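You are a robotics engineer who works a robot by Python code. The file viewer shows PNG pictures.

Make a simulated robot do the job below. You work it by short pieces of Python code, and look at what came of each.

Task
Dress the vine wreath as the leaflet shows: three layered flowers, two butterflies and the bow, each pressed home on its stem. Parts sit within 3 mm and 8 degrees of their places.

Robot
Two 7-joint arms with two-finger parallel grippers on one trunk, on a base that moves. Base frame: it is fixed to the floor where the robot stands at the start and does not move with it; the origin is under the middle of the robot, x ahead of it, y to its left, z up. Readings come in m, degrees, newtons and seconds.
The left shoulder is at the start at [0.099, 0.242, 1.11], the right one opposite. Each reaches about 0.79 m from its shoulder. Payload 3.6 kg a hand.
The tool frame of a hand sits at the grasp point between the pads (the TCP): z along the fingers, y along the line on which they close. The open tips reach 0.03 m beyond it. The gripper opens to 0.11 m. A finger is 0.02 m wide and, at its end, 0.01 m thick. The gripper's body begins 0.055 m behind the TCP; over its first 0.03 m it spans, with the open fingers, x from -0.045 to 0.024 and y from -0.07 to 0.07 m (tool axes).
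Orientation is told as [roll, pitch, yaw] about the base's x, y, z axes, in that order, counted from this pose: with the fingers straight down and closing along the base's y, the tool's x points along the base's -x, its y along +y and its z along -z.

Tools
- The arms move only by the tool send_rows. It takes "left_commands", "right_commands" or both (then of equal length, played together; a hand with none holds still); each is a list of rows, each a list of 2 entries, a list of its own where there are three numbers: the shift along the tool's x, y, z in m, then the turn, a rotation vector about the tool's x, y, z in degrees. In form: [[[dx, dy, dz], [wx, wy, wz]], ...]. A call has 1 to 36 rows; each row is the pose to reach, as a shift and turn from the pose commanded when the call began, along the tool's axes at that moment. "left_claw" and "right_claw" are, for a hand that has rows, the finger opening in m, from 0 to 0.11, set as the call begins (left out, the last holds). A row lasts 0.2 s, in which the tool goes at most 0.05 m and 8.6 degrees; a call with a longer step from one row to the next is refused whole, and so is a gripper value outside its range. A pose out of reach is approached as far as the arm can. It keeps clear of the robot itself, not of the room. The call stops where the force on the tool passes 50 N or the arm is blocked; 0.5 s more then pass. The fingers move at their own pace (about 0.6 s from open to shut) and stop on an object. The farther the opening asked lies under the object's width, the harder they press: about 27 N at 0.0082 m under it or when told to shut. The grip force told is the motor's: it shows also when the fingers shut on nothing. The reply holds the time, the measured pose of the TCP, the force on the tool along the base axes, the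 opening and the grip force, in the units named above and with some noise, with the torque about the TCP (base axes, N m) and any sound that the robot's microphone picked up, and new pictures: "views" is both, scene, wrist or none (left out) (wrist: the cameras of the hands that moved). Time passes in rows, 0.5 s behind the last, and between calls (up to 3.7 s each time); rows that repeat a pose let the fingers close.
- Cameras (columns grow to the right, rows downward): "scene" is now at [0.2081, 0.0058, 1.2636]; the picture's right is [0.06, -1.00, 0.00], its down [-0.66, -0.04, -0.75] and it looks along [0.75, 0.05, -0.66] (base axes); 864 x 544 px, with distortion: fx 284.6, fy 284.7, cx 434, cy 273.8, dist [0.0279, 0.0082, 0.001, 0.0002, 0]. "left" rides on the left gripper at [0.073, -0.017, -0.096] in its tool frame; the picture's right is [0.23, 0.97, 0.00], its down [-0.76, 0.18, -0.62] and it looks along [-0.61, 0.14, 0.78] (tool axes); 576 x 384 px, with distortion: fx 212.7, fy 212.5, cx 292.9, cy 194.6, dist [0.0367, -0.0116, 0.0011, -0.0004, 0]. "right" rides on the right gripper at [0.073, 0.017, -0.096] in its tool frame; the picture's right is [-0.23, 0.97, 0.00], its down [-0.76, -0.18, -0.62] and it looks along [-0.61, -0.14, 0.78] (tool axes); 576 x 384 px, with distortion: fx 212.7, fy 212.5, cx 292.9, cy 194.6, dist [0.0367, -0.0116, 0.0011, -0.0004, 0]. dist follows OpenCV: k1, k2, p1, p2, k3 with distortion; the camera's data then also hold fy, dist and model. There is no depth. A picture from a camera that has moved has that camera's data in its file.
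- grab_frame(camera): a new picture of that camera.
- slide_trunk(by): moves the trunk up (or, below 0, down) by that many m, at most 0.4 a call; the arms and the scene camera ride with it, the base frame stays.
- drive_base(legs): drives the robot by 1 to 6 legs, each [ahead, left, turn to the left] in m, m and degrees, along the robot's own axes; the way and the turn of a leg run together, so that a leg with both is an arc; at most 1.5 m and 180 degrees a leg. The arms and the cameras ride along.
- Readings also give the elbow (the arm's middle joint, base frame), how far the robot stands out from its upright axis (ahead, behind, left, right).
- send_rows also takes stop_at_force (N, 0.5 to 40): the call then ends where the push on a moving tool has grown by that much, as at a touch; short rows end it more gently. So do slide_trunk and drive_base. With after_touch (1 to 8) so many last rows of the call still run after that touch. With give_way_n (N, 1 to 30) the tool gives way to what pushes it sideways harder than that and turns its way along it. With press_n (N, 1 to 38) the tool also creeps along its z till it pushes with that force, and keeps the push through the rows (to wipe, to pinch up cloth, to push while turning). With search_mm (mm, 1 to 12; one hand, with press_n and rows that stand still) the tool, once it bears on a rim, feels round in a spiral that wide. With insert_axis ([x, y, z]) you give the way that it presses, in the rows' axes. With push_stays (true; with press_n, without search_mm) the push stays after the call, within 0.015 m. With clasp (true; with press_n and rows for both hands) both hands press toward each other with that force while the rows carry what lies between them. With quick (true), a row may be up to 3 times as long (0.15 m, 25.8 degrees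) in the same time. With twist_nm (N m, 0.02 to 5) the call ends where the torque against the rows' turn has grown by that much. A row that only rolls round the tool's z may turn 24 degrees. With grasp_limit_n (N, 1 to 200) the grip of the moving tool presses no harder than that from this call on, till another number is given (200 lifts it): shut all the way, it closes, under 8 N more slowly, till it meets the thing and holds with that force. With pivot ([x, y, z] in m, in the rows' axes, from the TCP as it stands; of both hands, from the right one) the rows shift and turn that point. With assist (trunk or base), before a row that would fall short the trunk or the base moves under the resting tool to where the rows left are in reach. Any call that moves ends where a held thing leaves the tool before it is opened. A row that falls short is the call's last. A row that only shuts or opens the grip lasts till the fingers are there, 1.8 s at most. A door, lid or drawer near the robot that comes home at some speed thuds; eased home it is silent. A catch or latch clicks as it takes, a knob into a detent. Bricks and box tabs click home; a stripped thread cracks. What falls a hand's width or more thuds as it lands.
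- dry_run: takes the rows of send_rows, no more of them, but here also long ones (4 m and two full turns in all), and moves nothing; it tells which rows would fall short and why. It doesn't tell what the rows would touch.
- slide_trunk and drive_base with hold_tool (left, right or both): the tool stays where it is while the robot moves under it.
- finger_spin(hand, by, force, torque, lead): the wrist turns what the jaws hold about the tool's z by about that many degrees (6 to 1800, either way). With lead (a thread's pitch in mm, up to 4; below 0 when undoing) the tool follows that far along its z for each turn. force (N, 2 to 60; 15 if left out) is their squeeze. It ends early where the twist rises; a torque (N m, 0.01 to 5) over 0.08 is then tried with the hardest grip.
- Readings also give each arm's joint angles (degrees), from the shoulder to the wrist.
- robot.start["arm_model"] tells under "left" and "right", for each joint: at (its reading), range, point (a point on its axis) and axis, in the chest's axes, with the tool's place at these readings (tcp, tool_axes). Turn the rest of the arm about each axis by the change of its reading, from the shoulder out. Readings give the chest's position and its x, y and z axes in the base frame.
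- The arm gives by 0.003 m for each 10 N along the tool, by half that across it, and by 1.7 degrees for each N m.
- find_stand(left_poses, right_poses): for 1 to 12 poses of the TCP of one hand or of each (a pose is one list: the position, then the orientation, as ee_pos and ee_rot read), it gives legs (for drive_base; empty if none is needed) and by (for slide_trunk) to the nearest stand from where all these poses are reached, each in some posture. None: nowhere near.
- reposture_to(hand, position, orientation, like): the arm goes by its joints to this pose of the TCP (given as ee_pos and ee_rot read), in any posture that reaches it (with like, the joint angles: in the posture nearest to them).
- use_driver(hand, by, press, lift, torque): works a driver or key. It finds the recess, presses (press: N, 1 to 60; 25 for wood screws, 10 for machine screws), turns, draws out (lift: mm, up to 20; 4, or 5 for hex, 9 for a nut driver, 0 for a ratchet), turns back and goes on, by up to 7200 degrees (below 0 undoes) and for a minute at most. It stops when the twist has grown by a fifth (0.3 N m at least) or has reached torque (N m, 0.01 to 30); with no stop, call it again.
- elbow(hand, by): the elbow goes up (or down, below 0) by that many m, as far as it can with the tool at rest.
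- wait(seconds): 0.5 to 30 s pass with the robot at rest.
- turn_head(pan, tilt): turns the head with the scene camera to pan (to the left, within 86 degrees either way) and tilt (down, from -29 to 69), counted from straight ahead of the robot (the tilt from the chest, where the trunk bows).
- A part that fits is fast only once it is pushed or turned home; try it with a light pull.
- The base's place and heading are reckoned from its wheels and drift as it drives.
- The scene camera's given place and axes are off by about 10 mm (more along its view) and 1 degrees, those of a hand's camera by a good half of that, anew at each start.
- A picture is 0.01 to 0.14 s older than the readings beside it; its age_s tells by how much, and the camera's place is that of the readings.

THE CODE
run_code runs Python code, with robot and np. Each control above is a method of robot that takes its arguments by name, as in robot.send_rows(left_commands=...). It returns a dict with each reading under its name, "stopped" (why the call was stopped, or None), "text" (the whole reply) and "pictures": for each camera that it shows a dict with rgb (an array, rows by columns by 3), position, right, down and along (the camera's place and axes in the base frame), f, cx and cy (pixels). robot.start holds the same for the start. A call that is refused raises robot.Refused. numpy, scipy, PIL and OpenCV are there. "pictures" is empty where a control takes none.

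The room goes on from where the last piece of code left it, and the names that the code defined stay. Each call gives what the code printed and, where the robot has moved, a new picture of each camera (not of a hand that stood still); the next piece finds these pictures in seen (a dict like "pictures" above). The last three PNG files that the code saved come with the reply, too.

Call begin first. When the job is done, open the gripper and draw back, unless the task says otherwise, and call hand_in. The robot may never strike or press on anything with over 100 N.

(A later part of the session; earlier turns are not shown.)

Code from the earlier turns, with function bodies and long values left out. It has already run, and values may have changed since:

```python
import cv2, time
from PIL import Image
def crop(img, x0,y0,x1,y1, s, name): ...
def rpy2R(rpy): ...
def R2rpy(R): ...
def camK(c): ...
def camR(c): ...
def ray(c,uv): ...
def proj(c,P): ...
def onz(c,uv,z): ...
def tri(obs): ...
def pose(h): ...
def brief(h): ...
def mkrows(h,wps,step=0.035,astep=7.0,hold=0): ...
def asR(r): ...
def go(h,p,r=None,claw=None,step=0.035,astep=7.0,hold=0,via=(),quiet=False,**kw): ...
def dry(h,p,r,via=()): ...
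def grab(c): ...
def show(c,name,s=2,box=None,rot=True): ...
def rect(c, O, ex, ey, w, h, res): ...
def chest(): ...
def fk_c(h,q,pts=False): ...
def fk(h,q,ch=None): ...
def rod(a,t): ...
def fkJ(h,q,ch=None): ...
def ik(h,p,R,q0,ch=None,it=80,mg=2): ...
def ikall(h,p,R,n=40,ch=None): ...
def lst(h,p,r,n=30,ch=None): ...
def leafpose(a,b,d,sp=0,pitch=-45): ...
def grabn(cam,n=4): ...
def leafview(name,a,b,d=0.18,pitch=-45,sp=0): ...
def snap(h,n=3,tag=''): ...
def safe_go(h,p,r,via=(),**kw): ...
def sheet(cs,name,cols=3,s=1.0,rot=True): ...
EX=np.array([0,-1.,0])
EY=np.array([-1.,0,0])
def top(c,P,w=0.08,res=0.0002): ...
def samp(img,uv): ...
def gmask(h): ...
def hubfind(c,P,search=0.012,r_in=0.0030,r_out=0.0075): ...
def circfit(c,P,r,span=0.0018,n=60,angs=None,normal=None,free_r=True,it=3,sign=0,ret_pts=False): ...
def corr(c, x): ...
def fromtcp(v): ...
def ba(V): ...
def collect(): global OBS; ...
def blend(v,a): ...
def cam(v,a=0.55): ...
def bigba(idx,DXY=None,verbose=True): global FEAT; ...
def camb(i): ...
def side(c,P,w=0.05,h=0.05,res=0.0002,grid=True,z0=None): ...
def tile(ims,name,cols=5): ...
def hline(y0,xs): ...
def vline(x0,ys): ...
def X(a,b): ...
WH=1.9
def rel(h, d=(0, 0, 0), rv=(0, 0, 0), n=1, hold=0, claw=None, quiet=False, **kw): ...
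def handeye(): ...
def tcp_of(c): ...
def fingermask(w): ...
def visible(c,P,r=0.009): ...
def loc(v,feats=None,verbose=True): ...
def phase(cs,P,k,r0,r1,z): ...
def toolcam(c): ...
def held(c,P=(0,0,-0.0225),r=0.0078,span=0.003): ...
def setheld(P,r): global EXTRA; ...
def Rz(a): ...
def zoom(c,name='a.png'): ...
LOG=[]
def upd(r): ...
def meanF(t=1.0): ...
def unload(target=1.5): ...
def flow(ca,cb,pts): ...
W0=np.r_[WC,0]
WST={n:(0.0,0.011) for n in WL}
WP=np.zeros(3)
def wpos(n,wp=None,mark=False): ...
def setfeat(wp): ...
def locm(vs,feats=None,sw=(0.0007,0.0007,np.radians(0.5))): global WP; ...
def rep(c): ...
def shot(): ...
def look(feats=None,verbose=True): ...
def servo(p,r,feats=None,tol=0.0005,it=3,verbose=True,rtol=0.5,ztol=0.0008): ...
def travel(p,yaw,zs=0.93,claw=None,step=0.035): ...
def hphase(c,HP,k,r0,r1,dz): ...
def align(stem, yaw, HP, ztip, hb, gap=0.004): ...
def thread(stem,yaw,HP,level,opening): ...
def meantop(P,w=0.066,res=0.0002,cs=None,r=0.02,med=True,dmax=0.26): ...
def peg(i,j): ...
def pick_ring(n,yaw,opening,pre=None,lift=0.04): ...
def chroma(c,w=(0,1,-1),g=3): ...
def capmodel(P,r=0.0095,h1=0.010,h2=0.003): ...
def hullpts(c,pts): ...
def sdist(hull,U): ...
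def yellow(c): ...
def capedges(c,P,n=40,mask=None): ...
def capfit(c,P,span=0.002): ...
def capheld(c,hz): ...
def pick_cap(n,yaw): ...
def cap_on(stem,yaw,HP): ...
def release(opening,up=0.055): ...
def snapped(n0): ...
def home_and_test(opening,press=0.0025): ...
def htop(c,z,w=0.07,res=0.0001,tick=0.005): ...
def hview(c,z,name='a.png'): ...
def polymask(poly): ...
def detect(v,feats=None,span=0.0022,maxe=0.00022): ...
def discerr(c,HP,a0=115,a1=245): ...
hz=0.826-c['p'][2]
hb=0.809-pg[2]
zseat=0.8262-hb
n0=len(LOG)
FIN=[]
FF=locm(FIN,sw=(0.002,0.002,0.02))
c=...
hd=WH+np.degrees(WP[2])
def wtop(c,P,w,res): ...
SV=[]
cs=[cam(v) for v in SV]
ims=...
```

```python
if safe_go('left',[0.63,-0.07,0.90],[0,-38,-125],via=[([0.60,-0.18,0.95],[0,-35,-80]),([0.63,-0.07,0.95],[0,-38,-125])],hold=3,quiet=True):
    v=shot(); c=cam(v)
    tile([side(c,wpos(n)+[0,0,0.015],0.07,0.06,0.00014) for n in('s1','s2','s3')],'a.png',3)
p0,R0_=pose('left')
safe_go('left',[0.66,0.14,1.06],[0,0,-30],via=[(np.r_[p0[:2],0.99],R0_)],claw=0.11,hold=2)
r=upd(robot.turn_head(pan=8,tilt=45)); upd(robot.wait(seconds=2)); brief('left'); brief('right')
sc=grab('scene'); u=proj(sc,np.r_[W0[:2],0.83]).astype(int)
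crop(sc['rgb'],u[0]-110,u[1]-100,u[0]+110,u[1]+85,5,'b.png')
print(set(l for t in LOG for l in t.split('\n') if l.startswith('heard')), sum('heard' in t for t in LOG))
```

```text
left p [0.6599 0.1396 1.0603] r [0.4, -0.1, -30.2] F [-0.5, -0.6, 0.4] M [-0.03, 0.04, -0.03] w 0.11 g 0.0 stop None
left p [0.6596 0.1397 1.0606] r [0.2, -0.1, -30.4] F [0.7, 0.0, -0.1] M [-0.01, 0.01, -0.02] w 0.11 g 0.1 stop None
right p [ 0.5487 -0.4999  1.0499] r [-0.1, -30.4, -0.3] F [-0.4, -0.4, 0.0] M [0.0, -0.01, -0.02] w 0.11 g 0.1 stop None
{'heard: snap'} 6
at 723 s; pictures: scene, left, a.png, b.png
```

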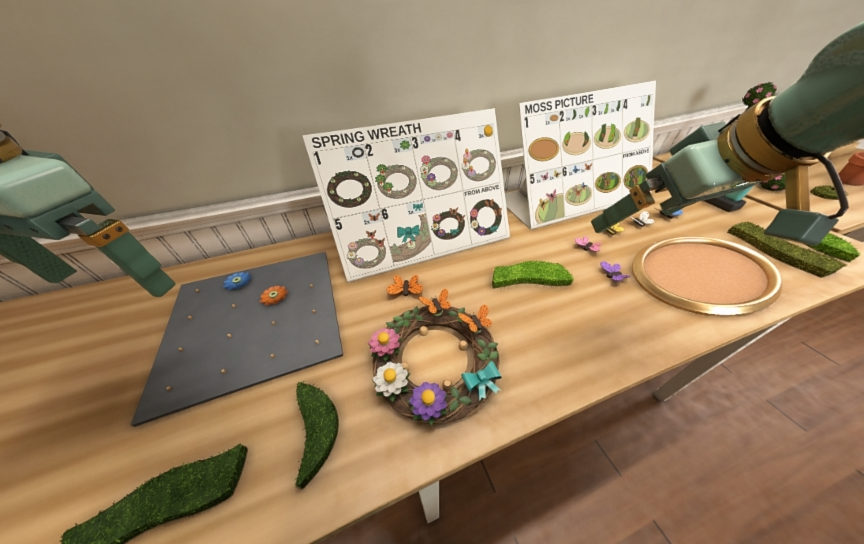

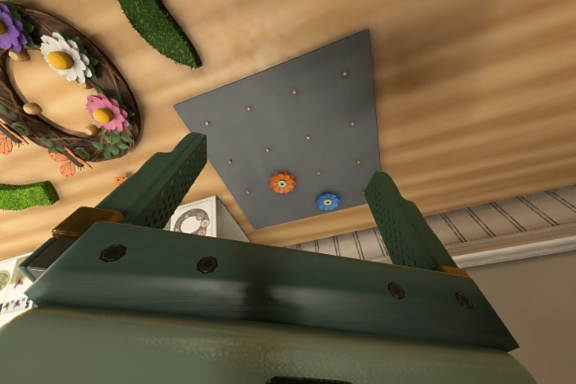

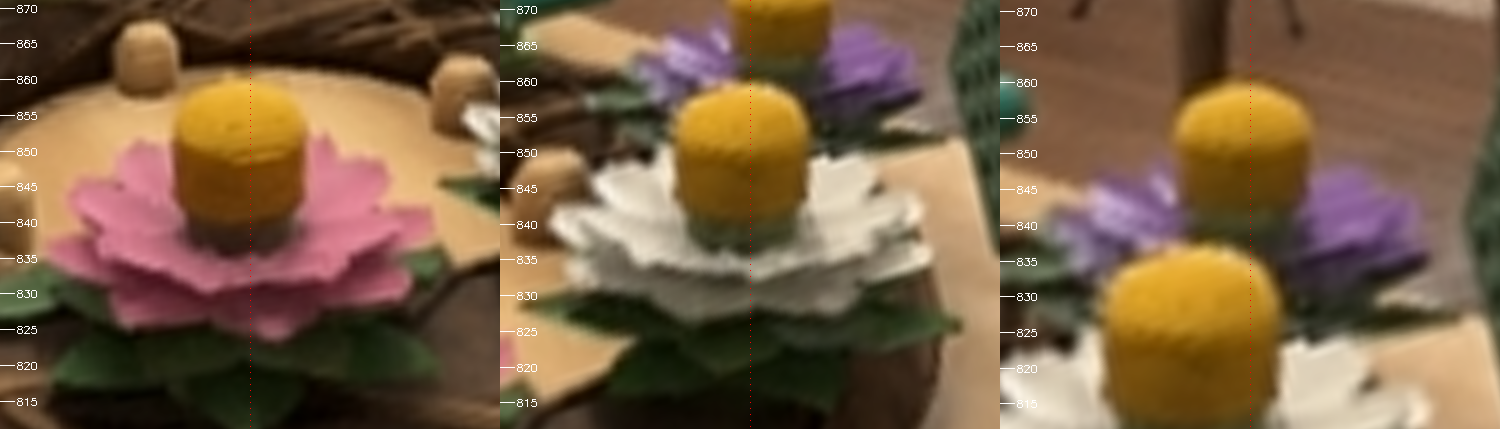

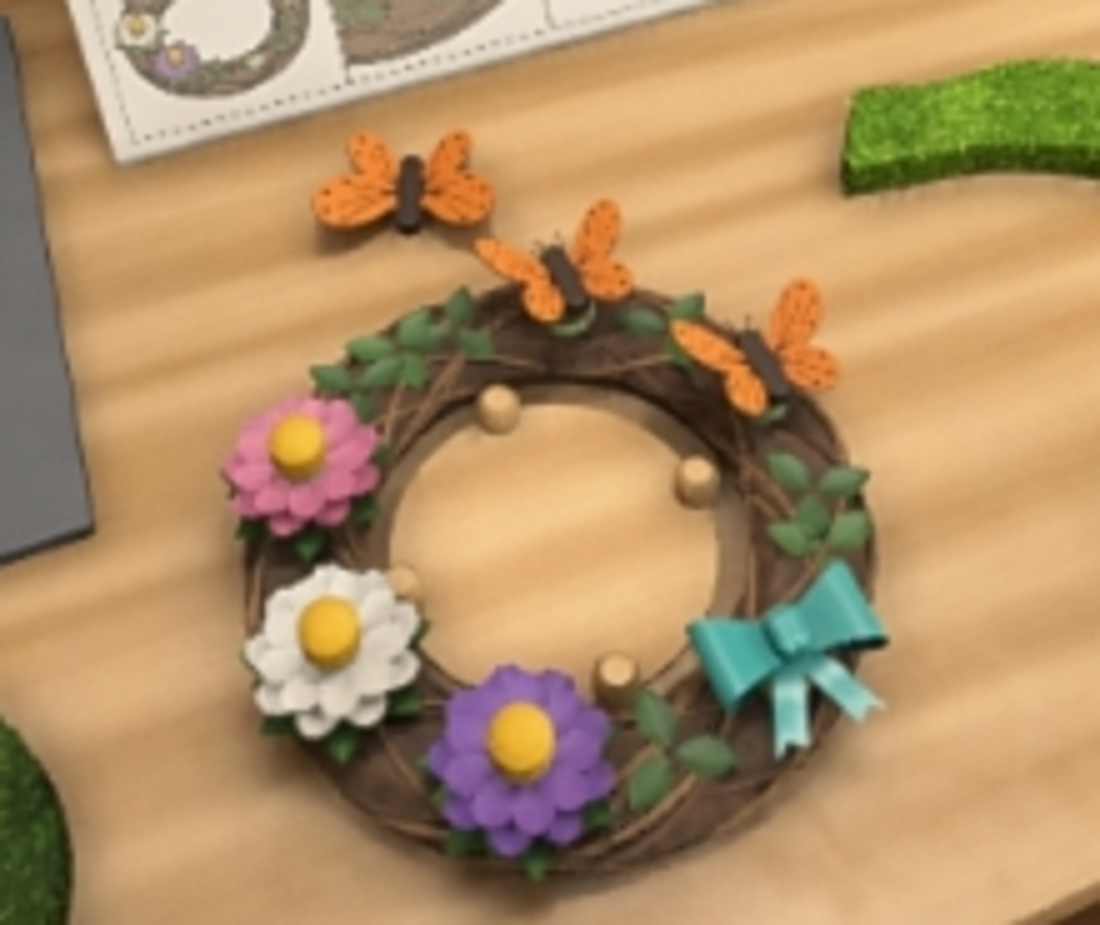

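Request:
hand_in()

```text
Handed in.
```

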